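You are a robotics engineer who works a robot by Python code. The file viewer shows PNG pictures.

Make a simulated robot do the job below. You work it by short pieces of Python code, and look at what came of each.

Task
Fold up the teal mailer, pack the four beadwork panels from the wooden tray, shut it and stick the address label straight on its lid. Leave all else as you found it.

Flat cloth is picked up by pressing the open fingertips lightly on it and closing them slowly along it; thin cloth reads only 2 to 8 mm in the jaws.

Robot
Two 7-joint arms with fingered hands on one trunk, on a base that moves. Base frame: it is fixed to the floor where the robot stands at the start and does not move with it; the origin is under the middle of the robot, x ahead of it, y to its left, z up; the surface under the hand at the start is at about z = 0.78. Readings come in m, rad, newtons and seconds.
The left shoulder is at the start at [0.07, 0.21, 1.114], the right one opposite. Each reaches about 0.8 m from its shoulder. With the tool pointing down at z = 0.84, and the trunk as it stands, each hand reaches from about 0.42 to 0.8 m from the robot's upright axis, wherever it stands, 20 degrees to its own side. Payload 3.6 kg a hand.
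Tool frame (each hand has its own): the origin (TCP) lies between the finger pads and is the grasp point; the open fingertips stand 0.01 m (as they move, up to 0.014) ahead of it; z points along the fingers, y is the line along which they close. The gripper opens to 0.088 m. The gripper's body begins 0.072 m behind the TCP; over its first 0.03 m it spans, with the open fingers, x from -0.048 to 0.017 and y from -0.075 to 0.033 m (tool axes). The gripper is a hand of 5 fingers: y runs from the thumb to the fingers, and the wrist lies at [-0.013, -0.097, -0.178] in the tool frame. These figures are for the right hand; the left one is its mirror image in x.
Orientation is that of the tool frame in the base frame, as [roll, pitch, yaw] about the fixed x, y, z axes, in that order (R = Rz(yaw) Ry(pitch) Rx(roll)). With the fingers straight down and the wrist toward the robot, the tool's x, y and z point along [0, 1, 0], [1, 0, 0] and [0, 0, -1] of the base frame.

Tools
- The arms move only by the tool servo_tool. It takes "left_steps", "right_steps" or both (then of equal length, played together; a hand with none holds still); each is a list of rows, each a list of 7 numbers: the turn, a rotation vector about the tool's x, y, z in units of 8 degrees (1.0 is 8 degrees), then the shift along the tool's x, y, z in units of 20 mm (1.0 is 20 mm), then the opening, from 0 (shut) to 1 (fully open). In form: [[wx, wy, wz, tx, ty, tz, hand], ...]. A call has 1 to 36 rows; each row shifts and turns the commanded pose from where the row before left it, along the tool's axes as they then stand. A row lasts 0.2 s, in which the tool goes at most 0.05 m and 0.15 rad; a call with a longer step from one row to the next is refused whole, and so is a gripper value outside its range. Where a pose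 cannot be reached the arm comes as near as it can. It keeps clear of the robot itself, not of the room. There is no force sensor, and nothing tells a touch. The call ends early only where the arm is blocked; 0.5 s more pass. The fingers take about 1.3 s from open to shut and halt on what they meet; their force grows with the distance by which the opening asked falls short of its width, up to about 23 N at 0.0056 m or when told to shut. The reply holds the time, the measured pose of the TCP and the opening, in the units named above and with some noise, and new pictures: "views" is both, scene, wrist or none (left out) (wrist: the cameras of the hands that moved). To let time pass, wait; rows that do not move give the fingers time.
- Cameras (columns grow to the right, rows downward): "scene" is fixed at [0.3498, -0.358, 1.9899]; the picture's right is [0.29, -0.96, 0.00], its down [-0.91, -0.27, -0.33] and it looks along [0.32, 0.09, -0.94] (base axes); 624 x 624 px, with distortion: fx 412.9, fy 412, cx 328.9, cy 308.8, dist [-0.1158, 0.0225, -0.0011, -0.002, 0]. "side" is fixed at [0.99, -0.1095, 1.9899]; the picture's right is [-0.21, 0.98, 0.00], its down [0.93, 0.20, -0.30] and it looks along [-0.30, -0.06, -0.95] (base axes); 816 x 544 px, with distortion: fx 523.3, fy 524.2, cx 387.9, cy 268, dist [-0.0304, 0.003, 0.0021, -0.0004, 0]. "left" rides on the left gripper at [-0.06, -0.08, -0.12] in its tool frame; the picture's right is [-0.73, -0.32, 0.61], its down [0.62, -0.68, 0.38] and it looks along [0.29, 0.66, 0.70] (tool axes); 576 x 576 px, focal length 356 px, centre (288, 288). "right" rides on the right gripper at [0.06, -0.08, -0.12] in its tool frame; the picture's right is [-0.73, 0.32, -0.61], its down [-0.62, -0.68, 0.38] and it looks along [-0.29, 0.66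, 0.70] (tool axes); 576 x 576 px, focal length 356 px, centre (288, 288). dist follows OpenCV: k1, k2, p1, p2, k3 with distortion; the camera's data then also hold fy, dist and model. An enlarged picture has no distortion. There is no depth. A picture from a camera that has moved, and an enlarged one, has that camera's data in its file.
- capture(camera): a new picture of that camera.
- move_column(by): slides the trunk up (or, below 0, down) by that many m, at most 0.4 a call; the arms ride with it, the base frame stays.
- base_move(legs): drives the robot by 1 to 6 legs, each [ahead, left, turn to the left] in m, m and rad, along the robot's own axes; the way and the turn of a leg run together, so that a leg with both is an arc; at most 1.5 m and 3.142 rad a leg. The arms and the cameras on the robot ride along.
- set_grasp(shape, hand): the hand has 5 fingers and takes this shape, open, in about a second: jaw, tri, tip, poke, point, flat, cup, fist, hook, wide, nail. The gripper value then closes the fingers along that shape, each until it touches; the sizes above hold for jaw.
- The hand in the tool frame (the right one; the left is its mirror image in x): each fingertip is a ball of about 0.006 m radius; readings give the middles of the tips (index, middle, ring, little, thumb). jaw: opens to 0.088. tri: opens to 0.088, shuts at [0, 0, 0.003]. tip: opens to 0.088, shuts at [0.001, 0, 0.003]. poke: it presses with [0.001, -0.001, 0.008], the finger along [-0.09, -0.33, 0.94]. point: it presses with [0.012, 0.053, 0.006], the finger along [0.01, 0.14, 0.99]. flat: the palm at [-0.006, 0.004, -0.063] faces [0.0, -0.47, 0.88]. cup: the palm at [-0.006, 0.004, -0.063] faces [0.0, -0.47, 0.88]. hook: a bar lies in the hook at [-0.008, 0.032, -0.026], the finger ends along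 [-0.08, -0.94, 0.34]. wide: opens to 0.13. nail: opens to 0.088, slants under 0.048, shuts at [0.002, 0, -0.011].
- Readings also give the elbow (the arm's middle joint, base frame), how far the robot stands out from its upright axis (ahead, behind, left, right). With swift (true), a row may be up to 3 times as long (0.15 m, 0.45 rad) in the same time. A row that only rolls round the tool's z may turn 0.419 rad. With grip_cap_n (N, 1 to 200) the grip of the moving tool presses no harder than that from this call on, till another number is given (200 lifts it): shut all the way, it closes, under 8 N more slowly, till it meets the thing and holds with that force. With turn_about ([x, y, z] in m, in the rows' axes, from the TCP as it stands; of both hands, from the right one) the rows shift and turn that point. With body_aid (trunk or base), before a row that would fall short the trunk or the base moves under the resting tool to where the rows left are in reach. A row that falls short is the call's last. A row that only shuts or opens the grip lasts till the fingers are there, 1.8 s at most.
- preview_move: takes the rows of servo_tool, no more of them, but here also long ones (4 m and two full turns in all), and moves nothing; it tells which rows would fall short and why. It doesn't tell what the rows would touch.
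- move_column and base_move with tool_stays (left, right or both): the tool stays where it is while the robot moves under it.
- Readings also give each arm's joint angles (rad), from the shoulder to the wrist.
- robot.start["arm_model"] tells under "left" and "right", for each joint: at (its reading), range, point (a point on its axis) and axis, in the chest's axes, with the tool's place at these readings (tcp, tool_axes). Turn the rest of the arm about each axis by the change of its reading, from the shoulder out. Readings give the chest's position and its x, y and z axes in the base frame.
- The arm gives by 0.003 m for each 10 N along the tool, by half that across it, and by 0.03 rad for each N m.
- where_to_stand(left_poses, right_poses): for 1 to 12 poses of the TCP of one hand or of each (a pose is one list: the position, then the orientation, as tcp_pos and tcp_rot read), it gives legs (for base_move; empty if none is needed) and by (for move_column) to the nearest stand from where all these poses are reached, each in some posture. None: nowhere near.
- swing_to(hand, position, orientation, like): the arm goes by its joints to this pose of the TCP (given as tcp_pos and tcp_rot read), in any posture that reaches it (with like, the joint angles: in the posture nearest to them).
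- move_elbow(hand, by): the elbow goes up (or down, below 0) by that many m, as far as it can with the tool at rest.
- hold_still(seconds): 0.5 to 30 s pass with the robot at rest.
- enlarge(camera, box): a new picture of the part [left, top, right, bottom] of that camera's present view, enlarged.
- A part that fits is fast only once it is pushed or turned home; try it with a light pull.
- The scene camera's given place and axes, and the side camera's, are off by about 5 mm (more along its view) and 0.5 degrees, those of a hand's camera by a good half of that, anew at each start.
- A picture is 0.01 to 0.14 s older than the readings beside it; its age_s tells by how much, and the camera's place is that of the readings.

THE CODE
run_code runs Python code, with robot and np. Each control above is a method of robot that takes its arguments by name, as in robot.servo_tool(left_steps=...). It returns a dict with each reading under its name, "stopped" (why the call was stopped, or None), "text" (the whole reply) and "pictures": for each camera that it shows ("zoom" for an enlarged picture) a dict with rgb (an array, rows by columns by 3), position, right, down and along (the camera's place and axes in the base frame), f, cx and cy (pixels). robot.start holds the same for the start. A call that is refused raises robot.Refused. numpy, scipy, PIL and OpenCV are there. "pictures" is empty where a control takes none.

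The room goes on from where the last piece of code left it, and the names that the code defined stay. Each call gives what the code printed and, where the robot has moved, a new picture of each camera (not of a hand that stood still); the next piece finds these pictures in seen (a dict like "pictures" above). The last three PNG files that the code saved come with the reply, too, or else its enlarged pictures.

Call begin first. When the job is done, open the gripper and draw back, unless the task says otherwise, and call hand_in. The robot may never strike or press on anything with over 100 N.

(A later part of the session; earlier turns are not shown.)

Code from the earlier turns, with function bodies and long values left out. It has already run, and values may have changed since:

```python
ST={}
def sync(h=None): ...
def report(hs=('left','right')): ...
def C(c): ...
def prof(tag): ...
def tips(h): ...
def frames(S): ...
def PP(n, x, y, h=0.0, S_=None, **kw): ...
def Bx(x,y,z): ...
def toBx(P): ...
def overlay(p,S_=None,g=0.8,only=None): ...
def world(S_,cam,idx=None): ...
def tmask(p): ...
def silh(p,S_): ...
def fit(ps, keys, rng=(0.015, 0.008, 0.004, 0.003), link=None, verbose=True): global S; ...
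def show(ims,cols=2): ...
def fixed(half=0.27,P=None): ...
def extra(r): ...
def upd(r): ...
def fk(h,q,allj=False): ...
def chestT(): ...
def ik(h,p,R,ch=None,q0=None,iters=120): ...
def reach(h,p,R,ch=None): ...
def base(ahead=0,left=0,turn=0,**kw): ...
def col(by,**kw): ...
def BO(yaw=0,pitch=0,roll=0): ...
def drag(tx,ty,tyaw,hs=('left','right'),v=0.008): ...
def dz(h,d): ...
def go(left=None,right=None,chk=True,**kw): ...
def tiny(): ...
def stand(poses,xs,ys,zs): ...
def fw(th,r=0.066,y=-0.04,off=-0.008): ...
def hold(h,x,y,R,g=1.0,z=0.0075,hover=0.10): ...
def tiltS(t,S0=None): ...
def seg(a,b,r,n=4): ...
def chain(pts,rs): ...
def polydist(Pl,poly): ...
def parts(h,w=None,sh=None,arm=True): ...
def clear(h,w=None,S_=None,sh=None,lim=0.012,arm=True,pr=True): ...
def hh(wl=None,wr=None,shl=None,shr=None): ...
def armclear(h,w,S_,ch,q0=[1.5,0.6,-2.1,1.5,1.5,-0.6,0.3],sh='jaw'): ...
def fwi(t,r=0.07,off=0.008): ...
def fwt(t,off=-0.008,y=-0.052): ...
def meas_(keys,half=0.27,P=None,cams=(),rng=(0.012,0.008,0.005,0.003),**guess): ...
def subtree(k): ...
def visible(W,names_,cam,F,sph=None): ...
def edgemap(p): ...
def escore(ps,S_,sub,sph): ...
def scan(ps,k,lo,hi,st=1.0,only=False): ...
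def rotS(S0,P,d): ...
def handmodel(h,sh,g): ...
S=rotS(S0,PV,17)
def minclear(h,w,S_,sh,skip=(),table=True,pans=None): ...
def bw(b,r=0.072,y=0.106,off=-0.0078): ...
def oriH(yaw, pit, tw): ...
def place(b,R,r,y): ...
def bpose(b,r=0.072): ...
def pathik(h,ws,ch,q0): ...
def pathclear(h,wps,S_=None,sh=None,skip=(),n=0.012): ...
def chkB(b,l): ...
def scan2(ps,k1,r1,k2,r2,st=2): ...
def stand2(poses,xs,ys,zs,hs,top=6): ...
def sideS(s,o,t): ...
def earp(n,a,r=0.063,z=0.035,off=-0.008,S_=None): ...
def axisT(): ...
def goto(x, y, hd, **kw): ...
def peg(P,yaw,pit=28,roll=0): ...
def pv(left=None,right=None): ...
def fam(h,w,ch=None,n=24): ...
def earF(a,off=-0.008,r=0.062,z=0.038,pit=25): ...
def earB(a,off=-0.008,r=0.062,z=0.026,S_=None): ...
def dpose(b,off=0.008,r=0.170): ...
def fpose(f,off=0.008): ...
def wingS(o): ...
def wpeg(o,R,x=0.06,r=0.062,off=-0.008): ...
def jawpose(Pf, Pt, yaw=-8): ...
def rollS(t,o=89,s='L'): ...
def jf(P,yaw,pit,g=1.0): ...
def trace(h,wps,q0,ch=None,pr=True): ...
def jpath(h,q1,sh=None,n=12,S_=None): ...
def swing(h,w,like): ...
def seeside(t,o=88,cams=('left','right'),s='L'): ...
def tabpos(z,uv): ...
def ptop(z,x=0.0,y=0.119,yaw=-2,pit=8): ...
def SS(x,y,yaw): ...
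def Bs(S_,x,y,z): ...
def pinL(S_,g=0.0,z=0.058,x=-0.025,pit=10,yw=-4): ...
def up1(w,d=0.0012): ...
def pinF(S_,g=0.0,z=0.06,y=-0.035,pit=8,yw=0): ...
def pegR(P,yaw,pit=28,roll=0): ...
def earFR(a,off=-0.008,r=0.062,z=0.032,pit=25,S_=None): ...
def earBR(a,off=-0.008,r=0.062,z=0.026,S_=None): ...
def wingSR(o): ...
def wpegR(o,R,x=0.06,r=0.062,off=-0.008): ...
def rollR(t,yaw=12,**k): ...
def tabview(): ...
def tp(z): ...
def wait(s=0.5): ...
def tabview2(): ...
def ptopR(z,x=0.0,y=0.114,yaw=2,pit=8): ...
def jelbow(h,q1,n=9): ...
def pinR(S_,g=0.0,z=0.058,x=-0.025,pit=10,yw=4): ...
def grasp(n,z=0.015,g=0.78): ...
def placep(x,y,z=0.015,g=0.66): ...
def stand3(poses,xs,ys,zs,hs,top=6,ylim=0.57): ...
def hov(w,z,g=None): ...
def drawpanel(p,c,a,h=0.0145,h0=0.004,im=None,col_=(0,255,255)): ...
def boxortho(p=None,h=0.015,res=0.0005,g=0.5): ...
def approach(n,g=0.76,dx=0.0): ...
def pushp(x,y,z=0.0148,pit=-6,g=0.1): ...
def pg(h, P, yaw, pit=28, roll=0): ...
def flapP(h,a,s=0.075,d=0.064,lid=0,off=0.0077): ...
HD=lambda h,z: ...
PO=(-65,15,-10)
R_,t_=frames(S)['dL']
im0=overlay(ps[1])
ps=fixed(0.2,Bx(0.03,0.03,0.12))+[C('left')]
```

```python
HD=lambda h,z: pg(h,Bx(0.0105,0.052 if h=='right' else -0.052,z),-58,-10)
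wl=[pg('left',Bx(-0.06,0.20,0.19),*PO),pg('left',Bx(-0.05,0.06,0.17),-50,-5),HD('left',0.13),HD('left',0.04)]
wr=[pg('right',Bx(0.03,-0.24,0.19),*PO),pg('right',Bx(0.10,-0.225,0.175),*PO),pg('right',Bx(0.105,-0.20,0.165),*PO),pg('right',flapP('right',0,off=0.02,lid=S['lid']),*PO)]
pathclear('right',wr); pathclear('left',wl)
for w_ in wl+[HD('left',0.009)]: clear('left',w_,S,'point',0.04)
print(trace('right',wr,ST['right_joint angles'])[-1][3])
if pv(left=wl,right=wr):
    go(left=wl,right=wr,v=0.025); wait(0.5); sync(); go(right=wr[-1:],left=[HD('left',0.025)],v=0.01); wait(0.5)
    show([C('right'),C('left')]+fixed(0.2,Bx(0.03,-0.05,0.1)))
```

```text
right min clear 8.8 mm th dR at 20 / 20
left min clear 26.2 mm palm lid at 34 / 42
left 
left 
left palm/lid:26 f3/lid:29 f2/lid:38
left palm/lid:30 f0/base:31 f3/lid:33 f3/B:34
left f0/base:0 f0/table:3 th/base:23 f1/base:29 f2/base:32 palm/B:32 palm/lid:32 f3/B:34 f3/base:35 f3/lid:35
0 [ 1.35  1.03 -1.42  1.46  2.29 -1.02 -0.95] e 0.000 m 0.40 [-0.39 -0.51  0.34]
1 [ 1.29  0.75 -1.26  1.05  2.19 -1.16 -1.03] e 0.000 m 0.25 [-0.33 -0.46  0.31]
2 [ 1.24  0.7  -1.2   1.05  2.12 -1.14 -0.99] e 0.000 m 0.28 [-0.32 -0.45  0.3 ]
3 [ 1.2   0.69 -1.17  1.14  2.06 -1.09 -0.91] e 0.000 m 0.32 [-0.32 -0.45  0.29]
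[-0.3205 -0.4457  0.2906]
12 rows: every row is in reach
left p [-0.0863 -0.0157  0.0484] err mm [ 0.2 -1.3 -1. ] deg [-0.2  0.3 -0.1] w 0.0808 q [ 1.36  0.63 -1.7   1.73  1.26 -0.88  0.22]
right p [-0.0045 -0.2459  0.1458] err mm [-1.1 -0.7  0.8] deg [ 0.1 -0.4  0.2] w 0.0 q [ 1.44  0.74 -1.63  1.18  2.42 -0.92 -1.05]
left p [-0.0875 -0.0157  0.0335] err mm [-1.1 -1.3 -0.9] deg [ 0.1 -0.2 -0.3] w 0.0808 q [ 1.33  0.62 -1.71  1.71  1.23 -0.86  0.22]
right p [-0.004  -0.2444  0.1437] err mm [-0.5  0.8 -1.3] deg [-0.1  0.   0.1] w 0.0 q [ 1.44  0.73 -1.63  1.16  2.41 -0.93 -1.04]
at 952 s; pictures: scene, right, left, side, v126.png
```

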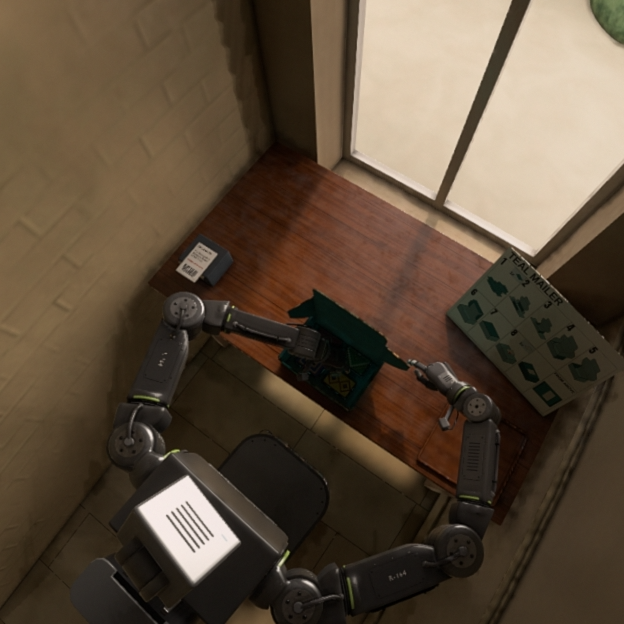

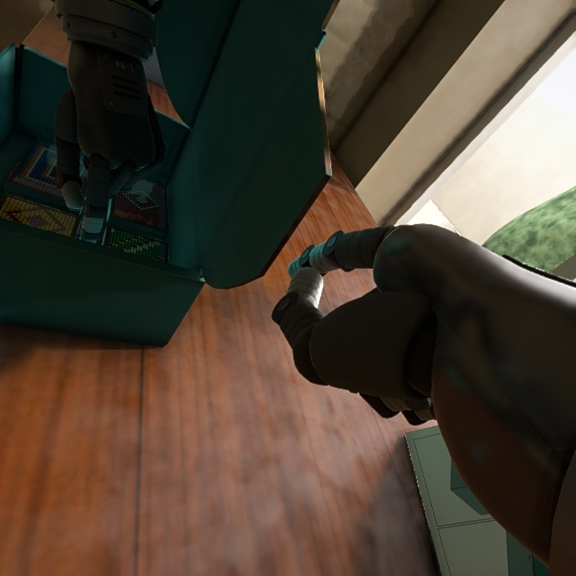

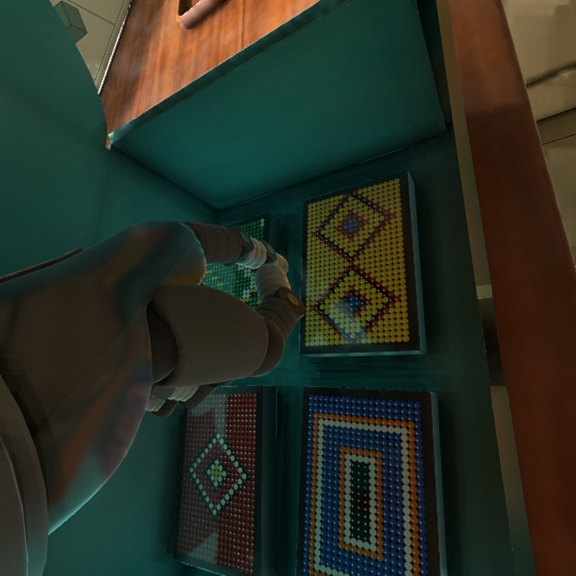

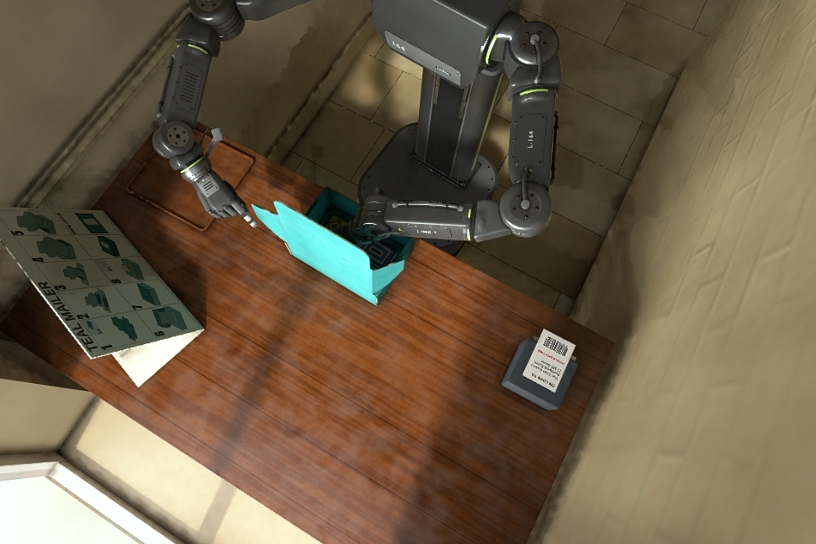

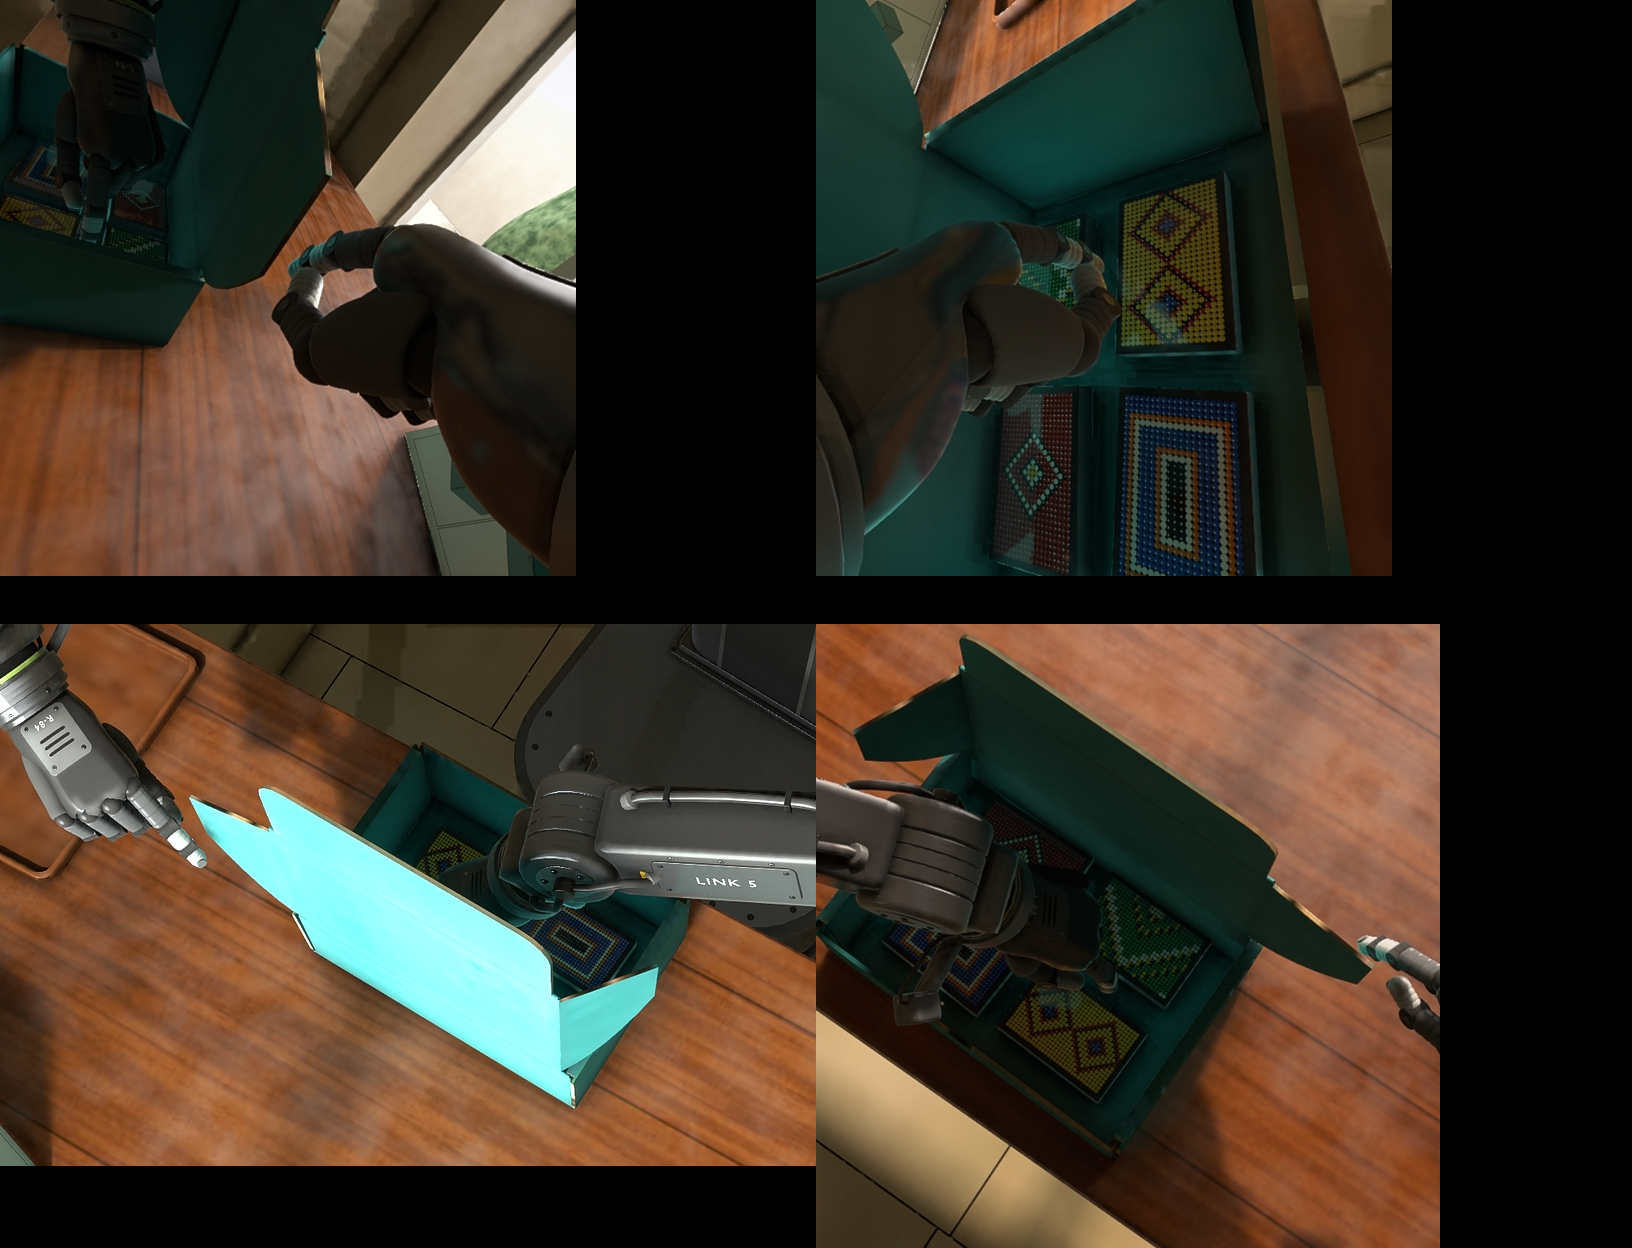

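```python
go(left=[HD('left',0.012)],v=0.008); wait(0.5); go(left=[HD('left',0.004)],v=0.004); wait(0.5); report(['left']); print(toBx(tips('left')[0]))
go(right=[pg('right',flapP('right',a,lid=l,d=0.063),*PO) for a,l in [(0,3),(8,6),(20,8),(35,8),(48,8),(60,7),(72,6)]],v=0.01); wait(0.5)
ps=fixed(0.2,Bx(0.03,-0.03,0.12))+[C('right')]
scan(ps,'lid',-3,25); scan(ps,'dR',45,100);  fit(ps,['B','lid','dR'],rng=(0.005,0.003))
R_,t_=frames(S)['dR']; print('tip in flap',(tips('right')[0]-t_)@R_)
show([overlay(p) for p in ps])
```

```text
left p [-0.0873 -0.0146  0.0218] err mm [-0.8 -0.1  0.4] deg [ 0.1 -0.2 -0.3] w 0.0808 q [ 1.31  0.62 -1.72  1.69  1.21 -0.84  0.21]
left p [-0.0872 -0.0157  0.0177] err mm [-0.7 -1.3  4.3] deg [-0.3 -0.5 -0.1] w 0.0808 q [ 1.3   0.61 -1.72  1.68  1.2  -0.82  0.21]
left p [-0.0872 -0.016   0.0175] err mm [-0.7 -1.6  4.1] deg [-0.5 -0.5  0. ] w 0.0808 q [ 1.3   0.61 -1.72  1.68  1.2  -0.82  0.21]
[ 0.0088 -0.0522  0.0091]
right p [-0.082  -0.2043  0.1378] err mm [ 1.2  0.4 -0.1] deg [-0.2  0.2  0.1] w 0.0806 q [ 1.45  0.92 -1.69  1.65  2.24 -0.69 -0.79]
lid=8.0(0.23/0.10) dR=73.0(0.29/0.20) {'B': 90.1, 'lid': 7.5, 'dR': 71.8} n 828 med mm 1.24
tip in flap [ 0.2407 -0.1735 -0.0085]
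at 959 s; pictures: scene, right, left, side, v127.png
```

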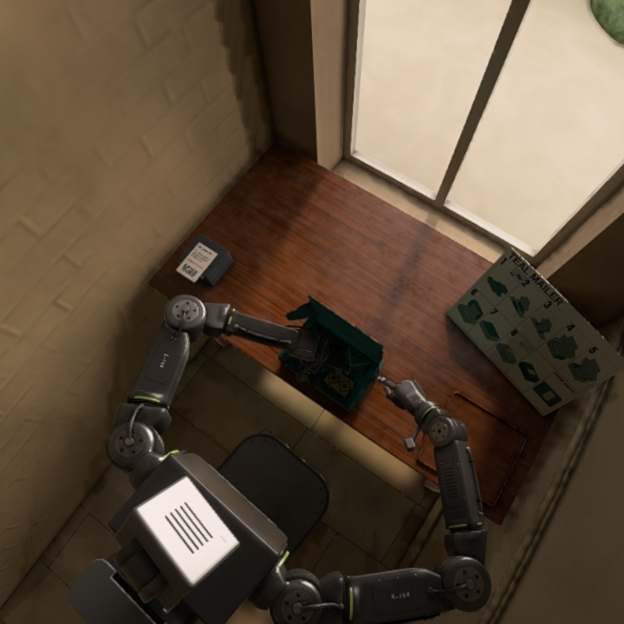

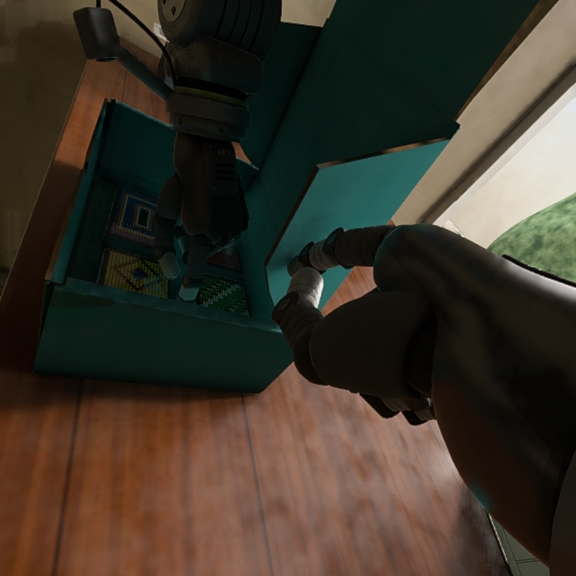

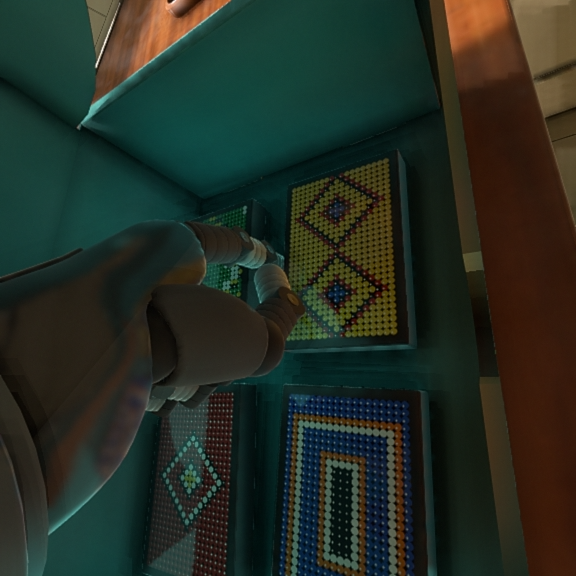

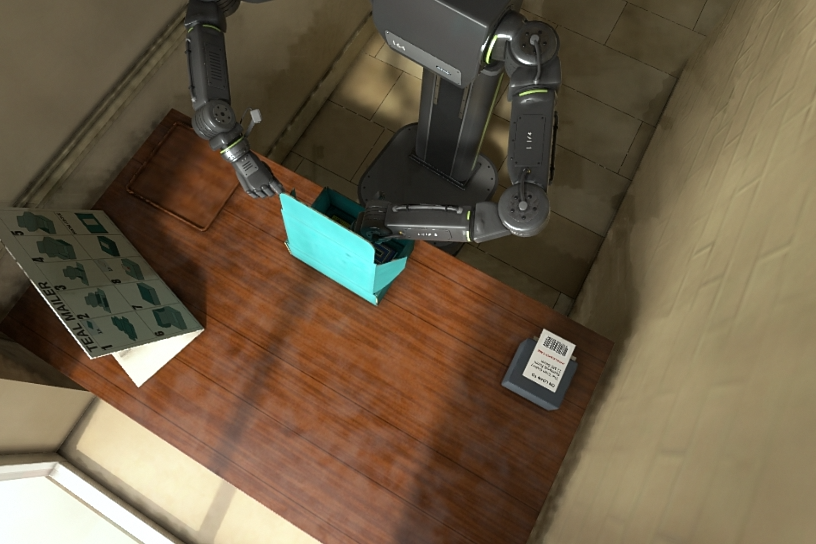

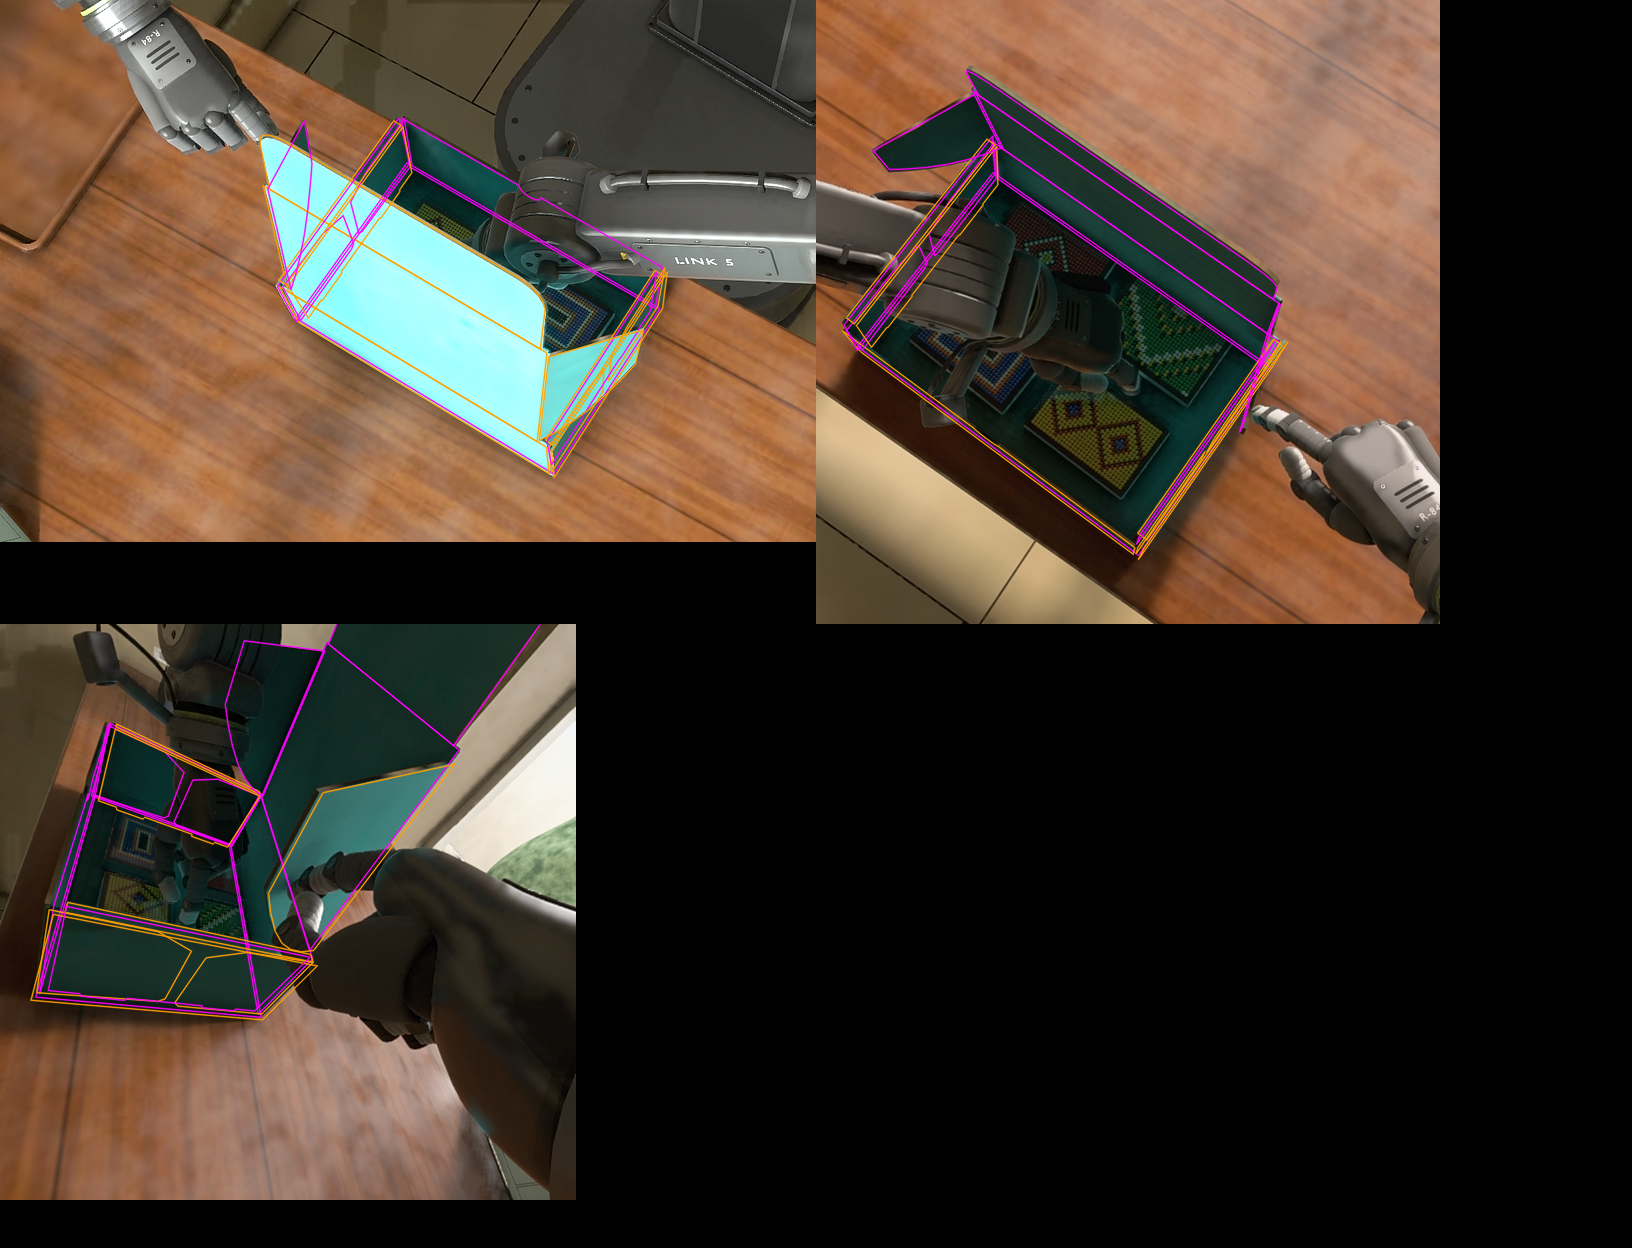

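```python
go(right=[pg('right',flapP('right',a,lid=l,s=0.076,d=0.061),*PO) for a,l in [(82,5),(93,4)]],v=0.01); wait(0.6)
go(right=[pg('right',flapP('right',a,lid=l,s=0.076,d=0.061,off=o),*PO) for a,l,o in [(75,3,0.008),(58,2,0.010),(48,2,0.02)]]+[pg('right',Bx(0.05,-0.215,0.18),*PO)],v=0.015); wait(0.5)
go(left=[HD('left',0.016)],v=0.004); go(left=[HD('left',0.12),pg('left',Bx(-0.04,0.0,0.17),-45,5)],v=0.025); wait(0.5)
ps=fixed(0.2,Bx(0.03,0.0,0.12))+[C('right')]
scan(ps,'lid',-8,15); scan(ps,'dR',35,85);  fit(ps,['x','y','yaw','B','lid','dL','dR'],rng=(0.008,0.005,0.003))
show([overlay(p) for p in ps])
```

```text
right p [-0.0852 -0.182   0.1393] err mm [-0.8  0.4 -1.3] deg [-0.1  0.1  0.1] w 0.0806 q [ 1.48  0.89 -1.73  1.68  2.21 -0.63 -0.73]
right p [-0.0523 -0.2811  0.1631] err mm [ 0.8  0.6 -1.1] deg [-0.1  0.1  0.1] w 0.0806 q [ 1.47  0.95 -1.62  1.41  2.38 -0.93 -0.99]
left p [-0.0869 -0.0152  0.0247] err mm [-0.4 -0.7 -0.7] deg [ 0.1 -0.2 -0.1] w 0.0002 q [ 1.32  0.62 -1.71  1.7   1.22 -0.85  0.22]
left p [-0.1478  0.0331  0.1659] err mm [-1.2 -1.9  0.6] deg [ 0.1 -0.4  0.1] w 0.0002 q [ 1.42  1.04 -1.56  2.32  0.98 -0.93  0.7 ]
lid=3.0(0.25/0.11) dR=60.0(0.32/0.22) {'x': -0.0787, 'y': -0.0135, 'yaw': -2.4, 'B': 89.5, 'lid': 3.8, 'dL': 60.0, 'dR': 59.0} n 840 med mm 1.22
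at 968 s; pictures: scene, right, left, side, v128.png
```

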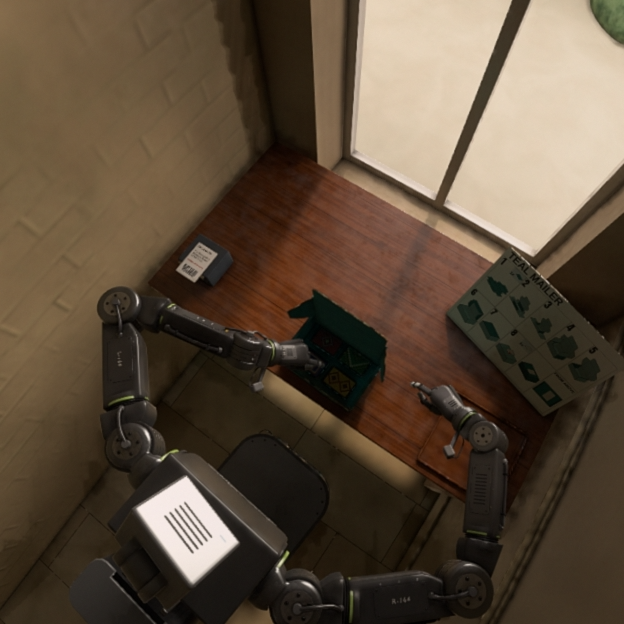

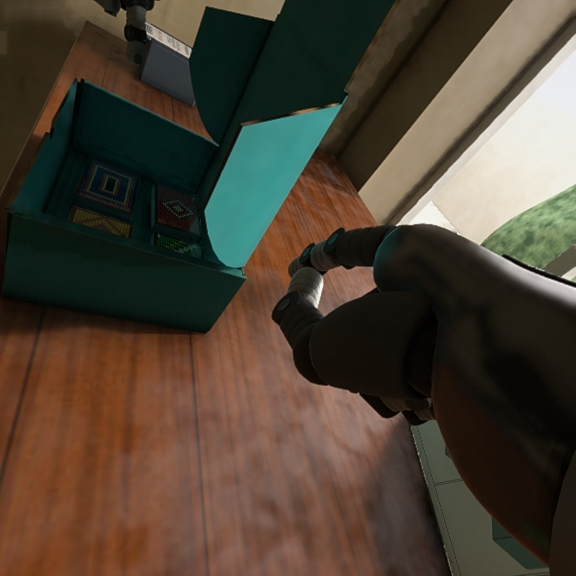

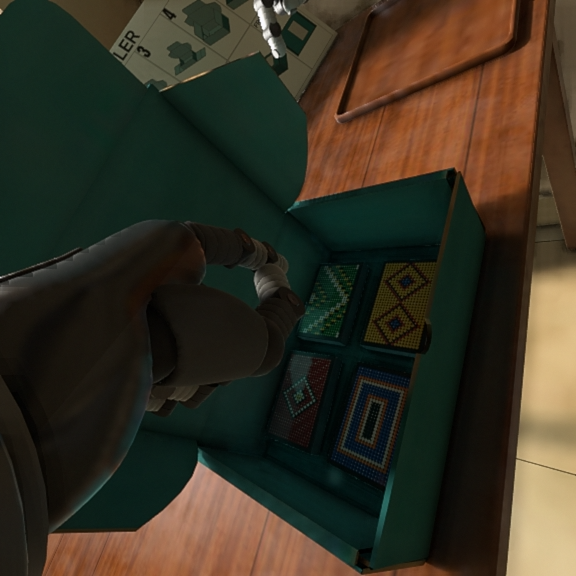

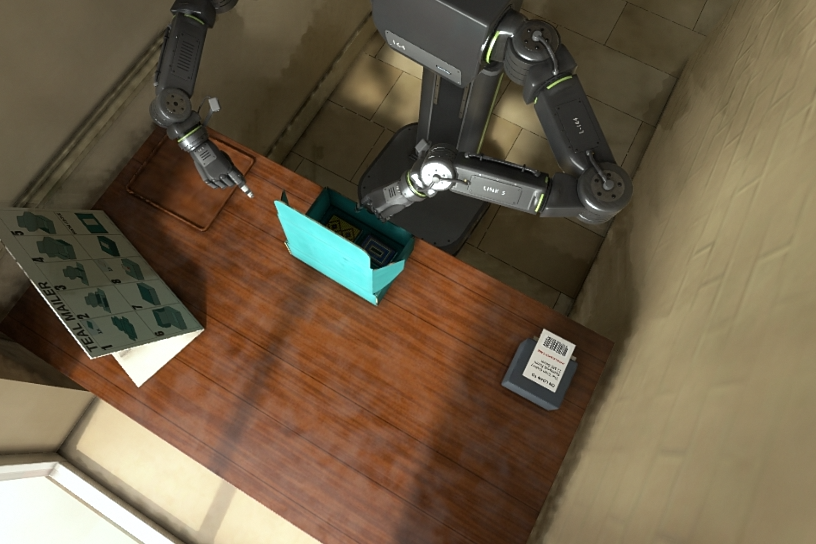

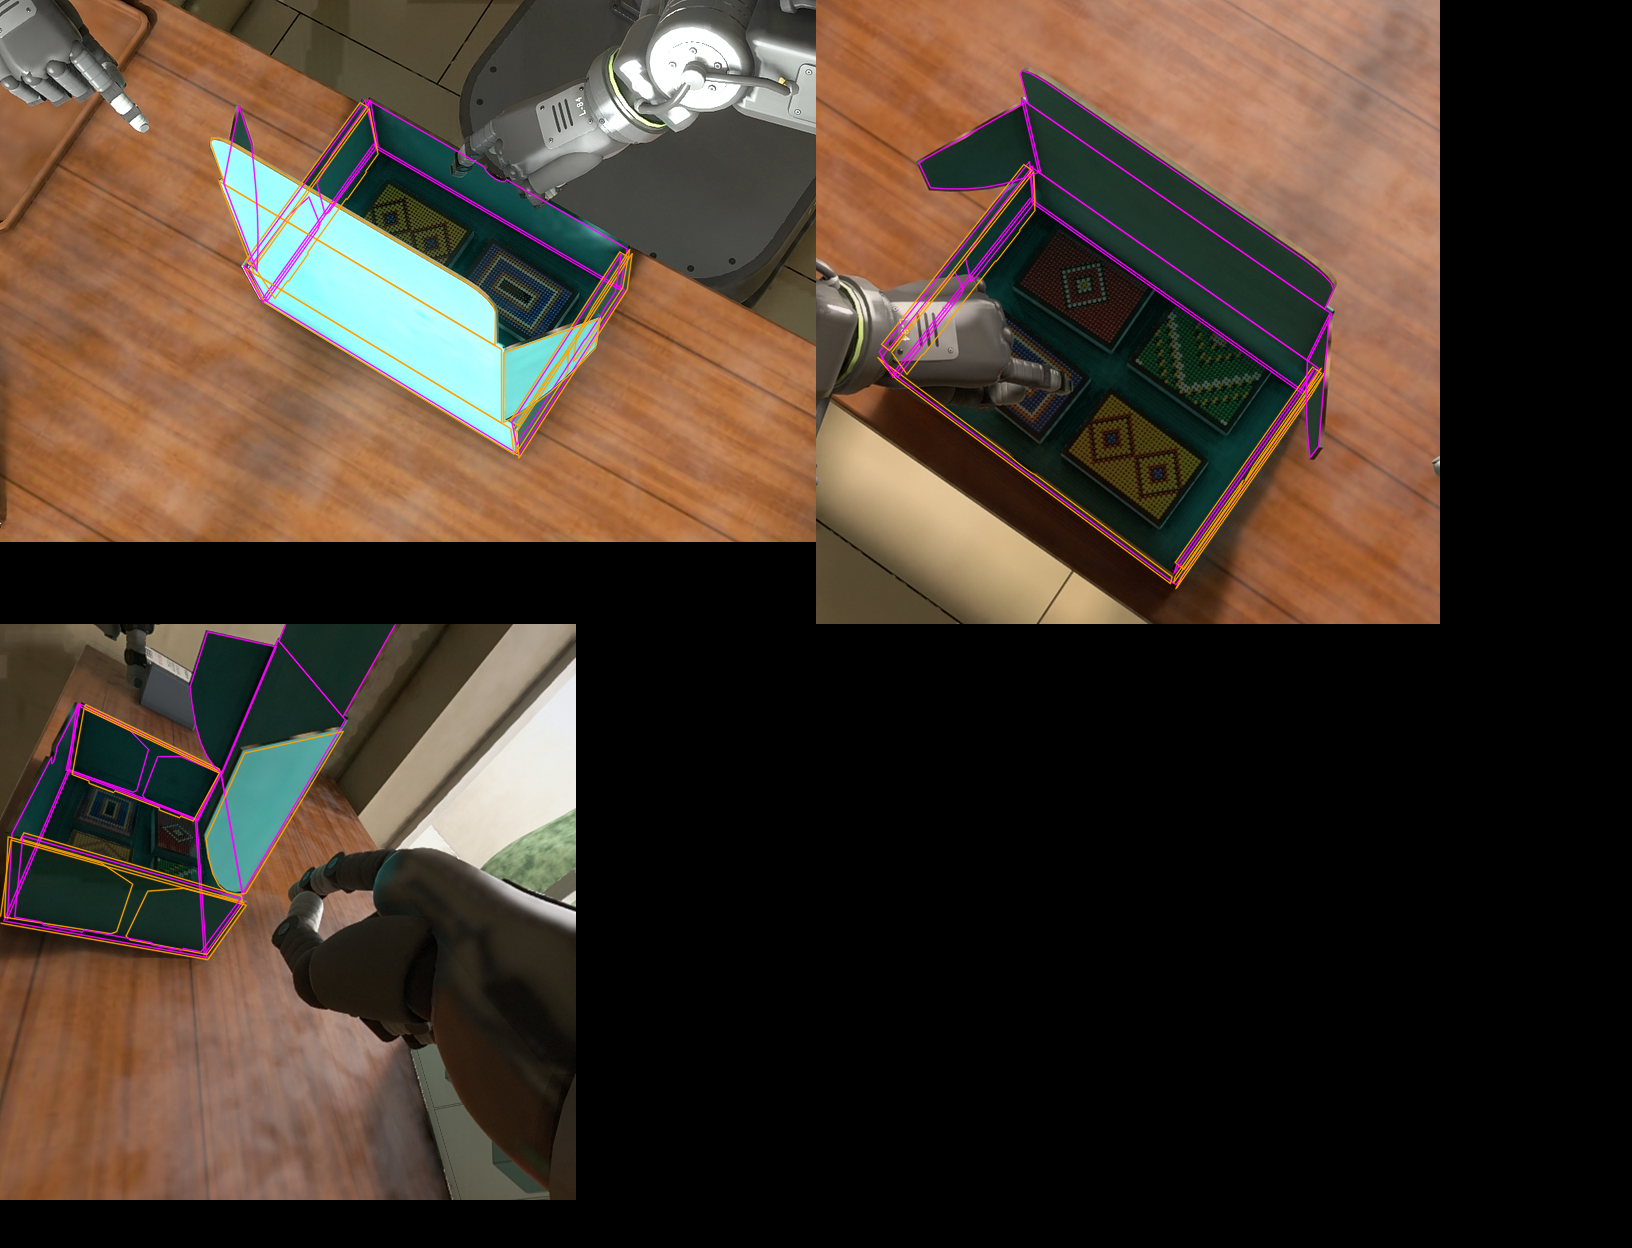

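```python
def tuckP(t,d=0.06,y=-0.015,off=0.0077,**kw): return PP('tuck',0.324+d,y,-off,tuck=t,**kw)
def supP(e=0.055,y=0.0,off=0.0077): return PP('lid',0.324-e,y,off)
cp,cR=chestT()
for zc in (0.366,0.45):
  ch=(np.array([cp[0],cp[1],zc]),cR); print('chest',zc)
  for yaw,pit,roll in [(-15,60,0),(-25,55,0),(-25,65,0),(-25,60,-30),(-35,60,0)]:
    wq=pg('left',supP(),yaw,pit,roll); c=minclear('left',wq,{**S,'tuck':102},'point',skip=[('f0','lid')]); r=reach('left',wq[0],wq[1],ch)
    print('  sup',yaw,pit,roll,'%.0f'%(c[0]*1000),c[1],c[2],'ik %.3f m %.2f'%(r[1],r[2]),np.round(r[0],2),np.round(r[3],2))
  for yaw,pit,roll in [(-65,15,-10),(-65,30,-15),(-75,30,-10),(-50,15,-20),(-30,0,-20),(0,-5,0),(-65,45,-25)]:
    o=[]
    for t in (0,30,60,100):
        wq=pg('right',tuckP(t),yaw,pit,roll); S_={**S,'tuck':t}
        c=minclear('right',wq,S_,'point',skip=[('f0','tuck')]); c0=minclear('right',wq,S_,'point',pans=['tuck'],table=False); r=reach('right',wq[0],wq[1],ch)
        o.append('%.0f%s/%s f%.0f m%.2f e%.2f'%(c[0]*1000,c[1],c[2],c0[0]*1000,r[2] if r[1]<0.002 else -r[1],r[3][1]))
    print('  push',yaw,pit,roll,o)
```

```text
chest 0.366
  sup -15 60 0 18 palm tuck ik 0.000 m 0.51 [ 0.54  0.71 -1.1   2.   -0.92 -0.88  1.64] [-0.35  0.34  0.16]
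  sup -25 55 0 11 palm tuck ik 0.000 m 0.49 [ 0.64  0.84 -1.14  2.03 -0.75 -0.68  1.66] [-0.34  0.37  0.19]
  sup -25 65 0 11 wrist F ik 0.000 m 0.61 [ 0.45  0.73 -0.98  1.9  -1.22 -0.59  1.94] [-0.37  0.35  0.15]
  sup -25 60 -30 22 palm tuck ik 0.000 m 0.54 [ 0.22  0.53 -0.67  1.97 -0.83 -0.46  1.85] [-0.41  0.3   0.1 ]
  sup -35 60 0 7 f3 lid ik 0.000 m 0.62 [ 0.31  0.68 -0.66  1.9  -0.91 -0.16  1.62] [-0.39  0.34  0.14]
  push -65 15 -10 ['-7th/tuck f-7 m0.44 e-0.40', '-1th/tuck f-1 m0.50 e-0.42', '4f1/tuck f-0 m0.56 e-0.43', '5f3/tuck f0 m0.63 e-0.44']
  push -65 30 -15 ['-8f1/tuck f-8 m0.59 e-0.41', '-8f1/tuck f-8 m0.67 e-0.43', '-8f2/tuck f-8 m0.76 e-0.45', '-8f1/tuck f-8 m0.73 e-0.45']
  push -75 30 -10 ['-8th/tuck f-8 m0.41 e-0.39', '-3th/tuck f-3 m0.47 e-0.41', '-6f1/tuck f-6 m0.53 e-0.43', '-8f3/tuck f-8 m0.57 e-0.43']
  push -50 15 -20 ['-8f1/tuck f-8 m0.59 e-0.42', '-7f2/tuck f-7 m0.65 e-0.44', '-6f1/tuck f-6 m0.69 e-0.45', '0f3/tuck f0 m0.64 e-0.45']
  push -30 0 -20 ['-8f3/tuck f-8 m0.49 e-0.40', '-3f3/tuck f-3 m0.51 e-0.41', '7f3/tuck f-0 m0.53 e-0.43', '12f3/tuck f0 m0.56 e-0.43']
  push 0 -5 0 ['3th/tuck f0 m0.25 e-0.29', '4th/tuck f-0 m0.25 e-0.30', '13th/tuck f-0 m0.26 e-0.31', '25th/tuck f0 m0.26 e-0.31']
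  push -65 45 -25 ['-8palm/tuck f-8 m0.73 e-0.40', '-8f1/tuck f-8 m0.80 e-0.43', '-9f3/tuck f-9 m0.71 e-0.44', '-9f3/tuck f-9 m0.71 e-0.44']
chest 0.45
  sup -15 60 0 18 palm tuck ik 0.000 m 0.59 [ 0.42  0.63 -1.12  1.76 -1.23 -0.82  1.91] [-0.37  0.32  0.21]
  sup -25 55 0 11 palm tuck ik 0.000 m 0.71 [ 0.4   0.71 -1.01  1.8  -1.15 -0.53  1.89] [-0.38  0.34  0.23]
  sup -25 65 0 11 wrist F ik 0.000 m 0.68 [ 0.36  0.62 -0.99  1.64 -1.67 -0.6   2.33] [-0.38  0.32  0.21]
  sup -25 60 -30 22 palm tuck ik 0.000 m 0.57 [ 0.12  0.43 -0.64  1.72 -1.51 -0.33  2.43] [-0.44  0.28  0.17]
  sup -35 60 0 7 f3 lid ik 0.000 m 0.64 [ 0.05  0.24 -0.23  1.65 -1.18  0.32  1.45] [-0.46  0.23  0.15]
  push -65 15 -10 ['-7th/tuck f-7 m0.53 e-0.40', '-1th/tuck f-1 m0.60 e-0.42', '4f1/tuck f-0 m0.66 e-0.43', '5f3/tuck f0 m0.72 e-0.44']
  push -65 30 -15 ['-8f1/tuck f-8 m0.64 e-0.41', '-8f1/tuck f-8 m0.73 e-0.43', '-8f2/tuck f-8 m0.81 e-0.44', '-8f1/tuck f-8 m0.82 e-0.44']
  push -75 30 -10 ['-8th/tuck f-8 m0.44 e-0.38', '-3th/tuck f-3 m0.51 e-0.40', '-6f1/tuck f-6 m0.57 e-0.42', '-8f3/tuck f-8 m0.59 e-0.41']
  push -50 15 -20 ['-8f1/tuck f-8 m0.71 e-0.42', '-7f2/tuck f-7 m0.77 e-0.44', '-6f1/tuck f-6 m0.70 e-0.45', '0f3/tuck f0 m0.69 e-0.45']
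  push -30 0 -20 ['-8f3/tuck f-8 m0.58 e-0.40', '-3f3/tuck f-3 m0.58 e-0.42', '7f3/tuck f-0 m0.59 e-0.43', '12f3/tuck f0 m0.61 e-0.43']
  push 0 -5 0 ['3th/tuck f0 m0.29 e-0.30', '4th/tuck f-0 m0.28 e-0.31', '13th/tuck f-0 m0.26 e-0.31', '25th/tuck f0 m0.25 e-0.31']
  push -65 45 -25 ['-8palm/tuck f-8 m0.69 e-0.38', '-8f1/tuck f-8 m0.78 e-0.40', '-9f3/tuck f-9 m0.82 e-0.41', '-9f3/tuck f-9 m0.79 e-0.40']
at 968 s; pictures: none, as the robot has not moved
```

```python
ch=(np.array([cp[0],cp[1],0.42]),cR); res=[]
for yaw in (-15,-30,-45,-60):
  for pit in (-12,-4,4):
    for roll in (0,10,20):
        cs=[];ms=[];fs=[]
        for t in (0,30,95):
            wq=pg('right',tuckP(t,d=0.066),yaw,pit,roll); S_={**S,'tuck':t}
            cs.append(minclear('right',wq,S_,'point',skip=[('f0','tuck')],pans=['tuck','lid','dR'],table=False)[0]); fs.append(minclear('right',wq,S_,'point',pans=['tuck'],table=False)[0])
            r=reach('right',wq[0],wq[1],ch); ms.append(r[2] if r[1]<0.002 else -r[1])
        res.append((round(min(cs)*1000,1),round(min(fs)*1000,1),round(min(ms),2),yaw,pit,roll))
for r in sorted(res,key=lambda r:-(min(r[0],8)+r[1]+10*min(r[2],0.35)))[:10]: print(r)
```

```text
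(np.float64(6.7), np.float64(-0.0), np.float64(0.34), -30, -4, 10)
(np.float64(6.8), np.float64(-0.0), np.float64(0.33), -15, -4, 0)
(np.float64(7.0), np.float64(-0.0), np.float64(0.3), -15, -12, 0)
(np.float64(6.5), np.float64(-0.0), np.float64(0.33), -30, -12, 0)
(np.float64(6.9), np.float64(0.0), np.float64(0.29), -30, -12, 10)
(np.float64(7.0), np.float64(-0.0), np.float64(0.26), -15, -4, 10)
(np.float64(6.2), np.float64(-0.0), np.float64(0.33), -45, -12, 10)
(np.float64(5.9), np.float64(-0.0), np.float64(0.41), -30, -4, 0)
(np.float64(6.9), np.float64(-0.0), np.float64(0.24), -30, -12, 20)
(np.float64(6.7), np.float64(-0.5), np.float64(0.31), -45, -12, 20)
at 968 s; pictures: none, as the robot has not moved
```

```python
col(0.055)
TO=(-30,-5,5); SO=(-15,58,0)
wl=[pg('left',Bx(-0.02,0.01,0.21),-30,30),pg('left',supP(0.057,off=0.05),*SO),pg('left',supP(0.057,off=0.016),*SO)]
wr=[pg('right',Bx(0.05,-0.20,0.33),-50,5,0),pg('right',Bx(0.10,-0.10,0.36),*TO),pg('right',Bx(0.10,-0.015,0.35),*TO),pg('right',tuckP(0,d=0.066,off=0.018),*TO)]
pathclear('right',wr); pathclear('left',wl); hh(wl[-1],wr[-1],'point','point'); hh(pg('left',supP(0.057),*SO),pg('right',tuckP(98,d=0.066),*TO),'point','point')
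clear('left',pg('left',supP(0.057),*SO),{**S,'tuck':98},'point',0.03)
if pv(left=wl,right=wr):
    go(left=wl,right=wr,v=0.025); wait(0.5); sync(); go(right=wr[-1:],left=wl[-1:],v=0.01); wait(0.5)
    show([C('right'),C('left')]+fixed(0.2,Bx(0.03,0.0,0.2)))
```

```text
[] None chest [-0.5904 -0.0336  0.4257]
right min clear 3.8 mm th tuck at 33 / 33
left min clear 8.3 mm f0 lid at 17 / 17
hands [(112, 'f0', 'f0'), (129, 'f0', 'th'), (131, 'th', 'f0')]
hands [(40, 'f0', 'f0'), (45, 'palm', 'f0'), (47, 'th', 'f0')]
left f0/lid:0 palm/tuck:22 f0/tuck:23 th/lid:27 f3/lid:28 f2/lid:29 f1/tuck:30
11 rows: every row is in reach
left p [-0.0411  0.0037  0.142 ] err mm [ 0.9 -0.2  1.9] deg [-0.3  0.  -0.4] w 0.0002 q [ 0.66  0.73 -1.4   1.89 -1.03 -1.01  1.88]
right p [-0.0354 -0.0665  0.317 ] err mm [-1.   0.8  0.6] deg [ 0.2  0.1 -0. ] w 0.0806 q [ 2.02  0.3  -1.93  1.58  1.56 -0.97  0.74]
left p [-0.0412  0.0047  0.1411] err mm [0.9 0.7 1. ] deg [-0.1 -0.4  0.2] w 0.0002 q [ 0.65  0.73 -1.4   1.89 -1.04 -1.02  1.88]
right p [-0.0357 -0.0667  0.3171] err mm [-1.2  0.6  0.7] deg [ 0.1  0.1 -0. ] w 0.0806 q [ 2.02  0.3  -1.93  1.58  1.56 -0.97  0.74]
at 976 s; pictures: scene, right, left, side, v129.png
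```

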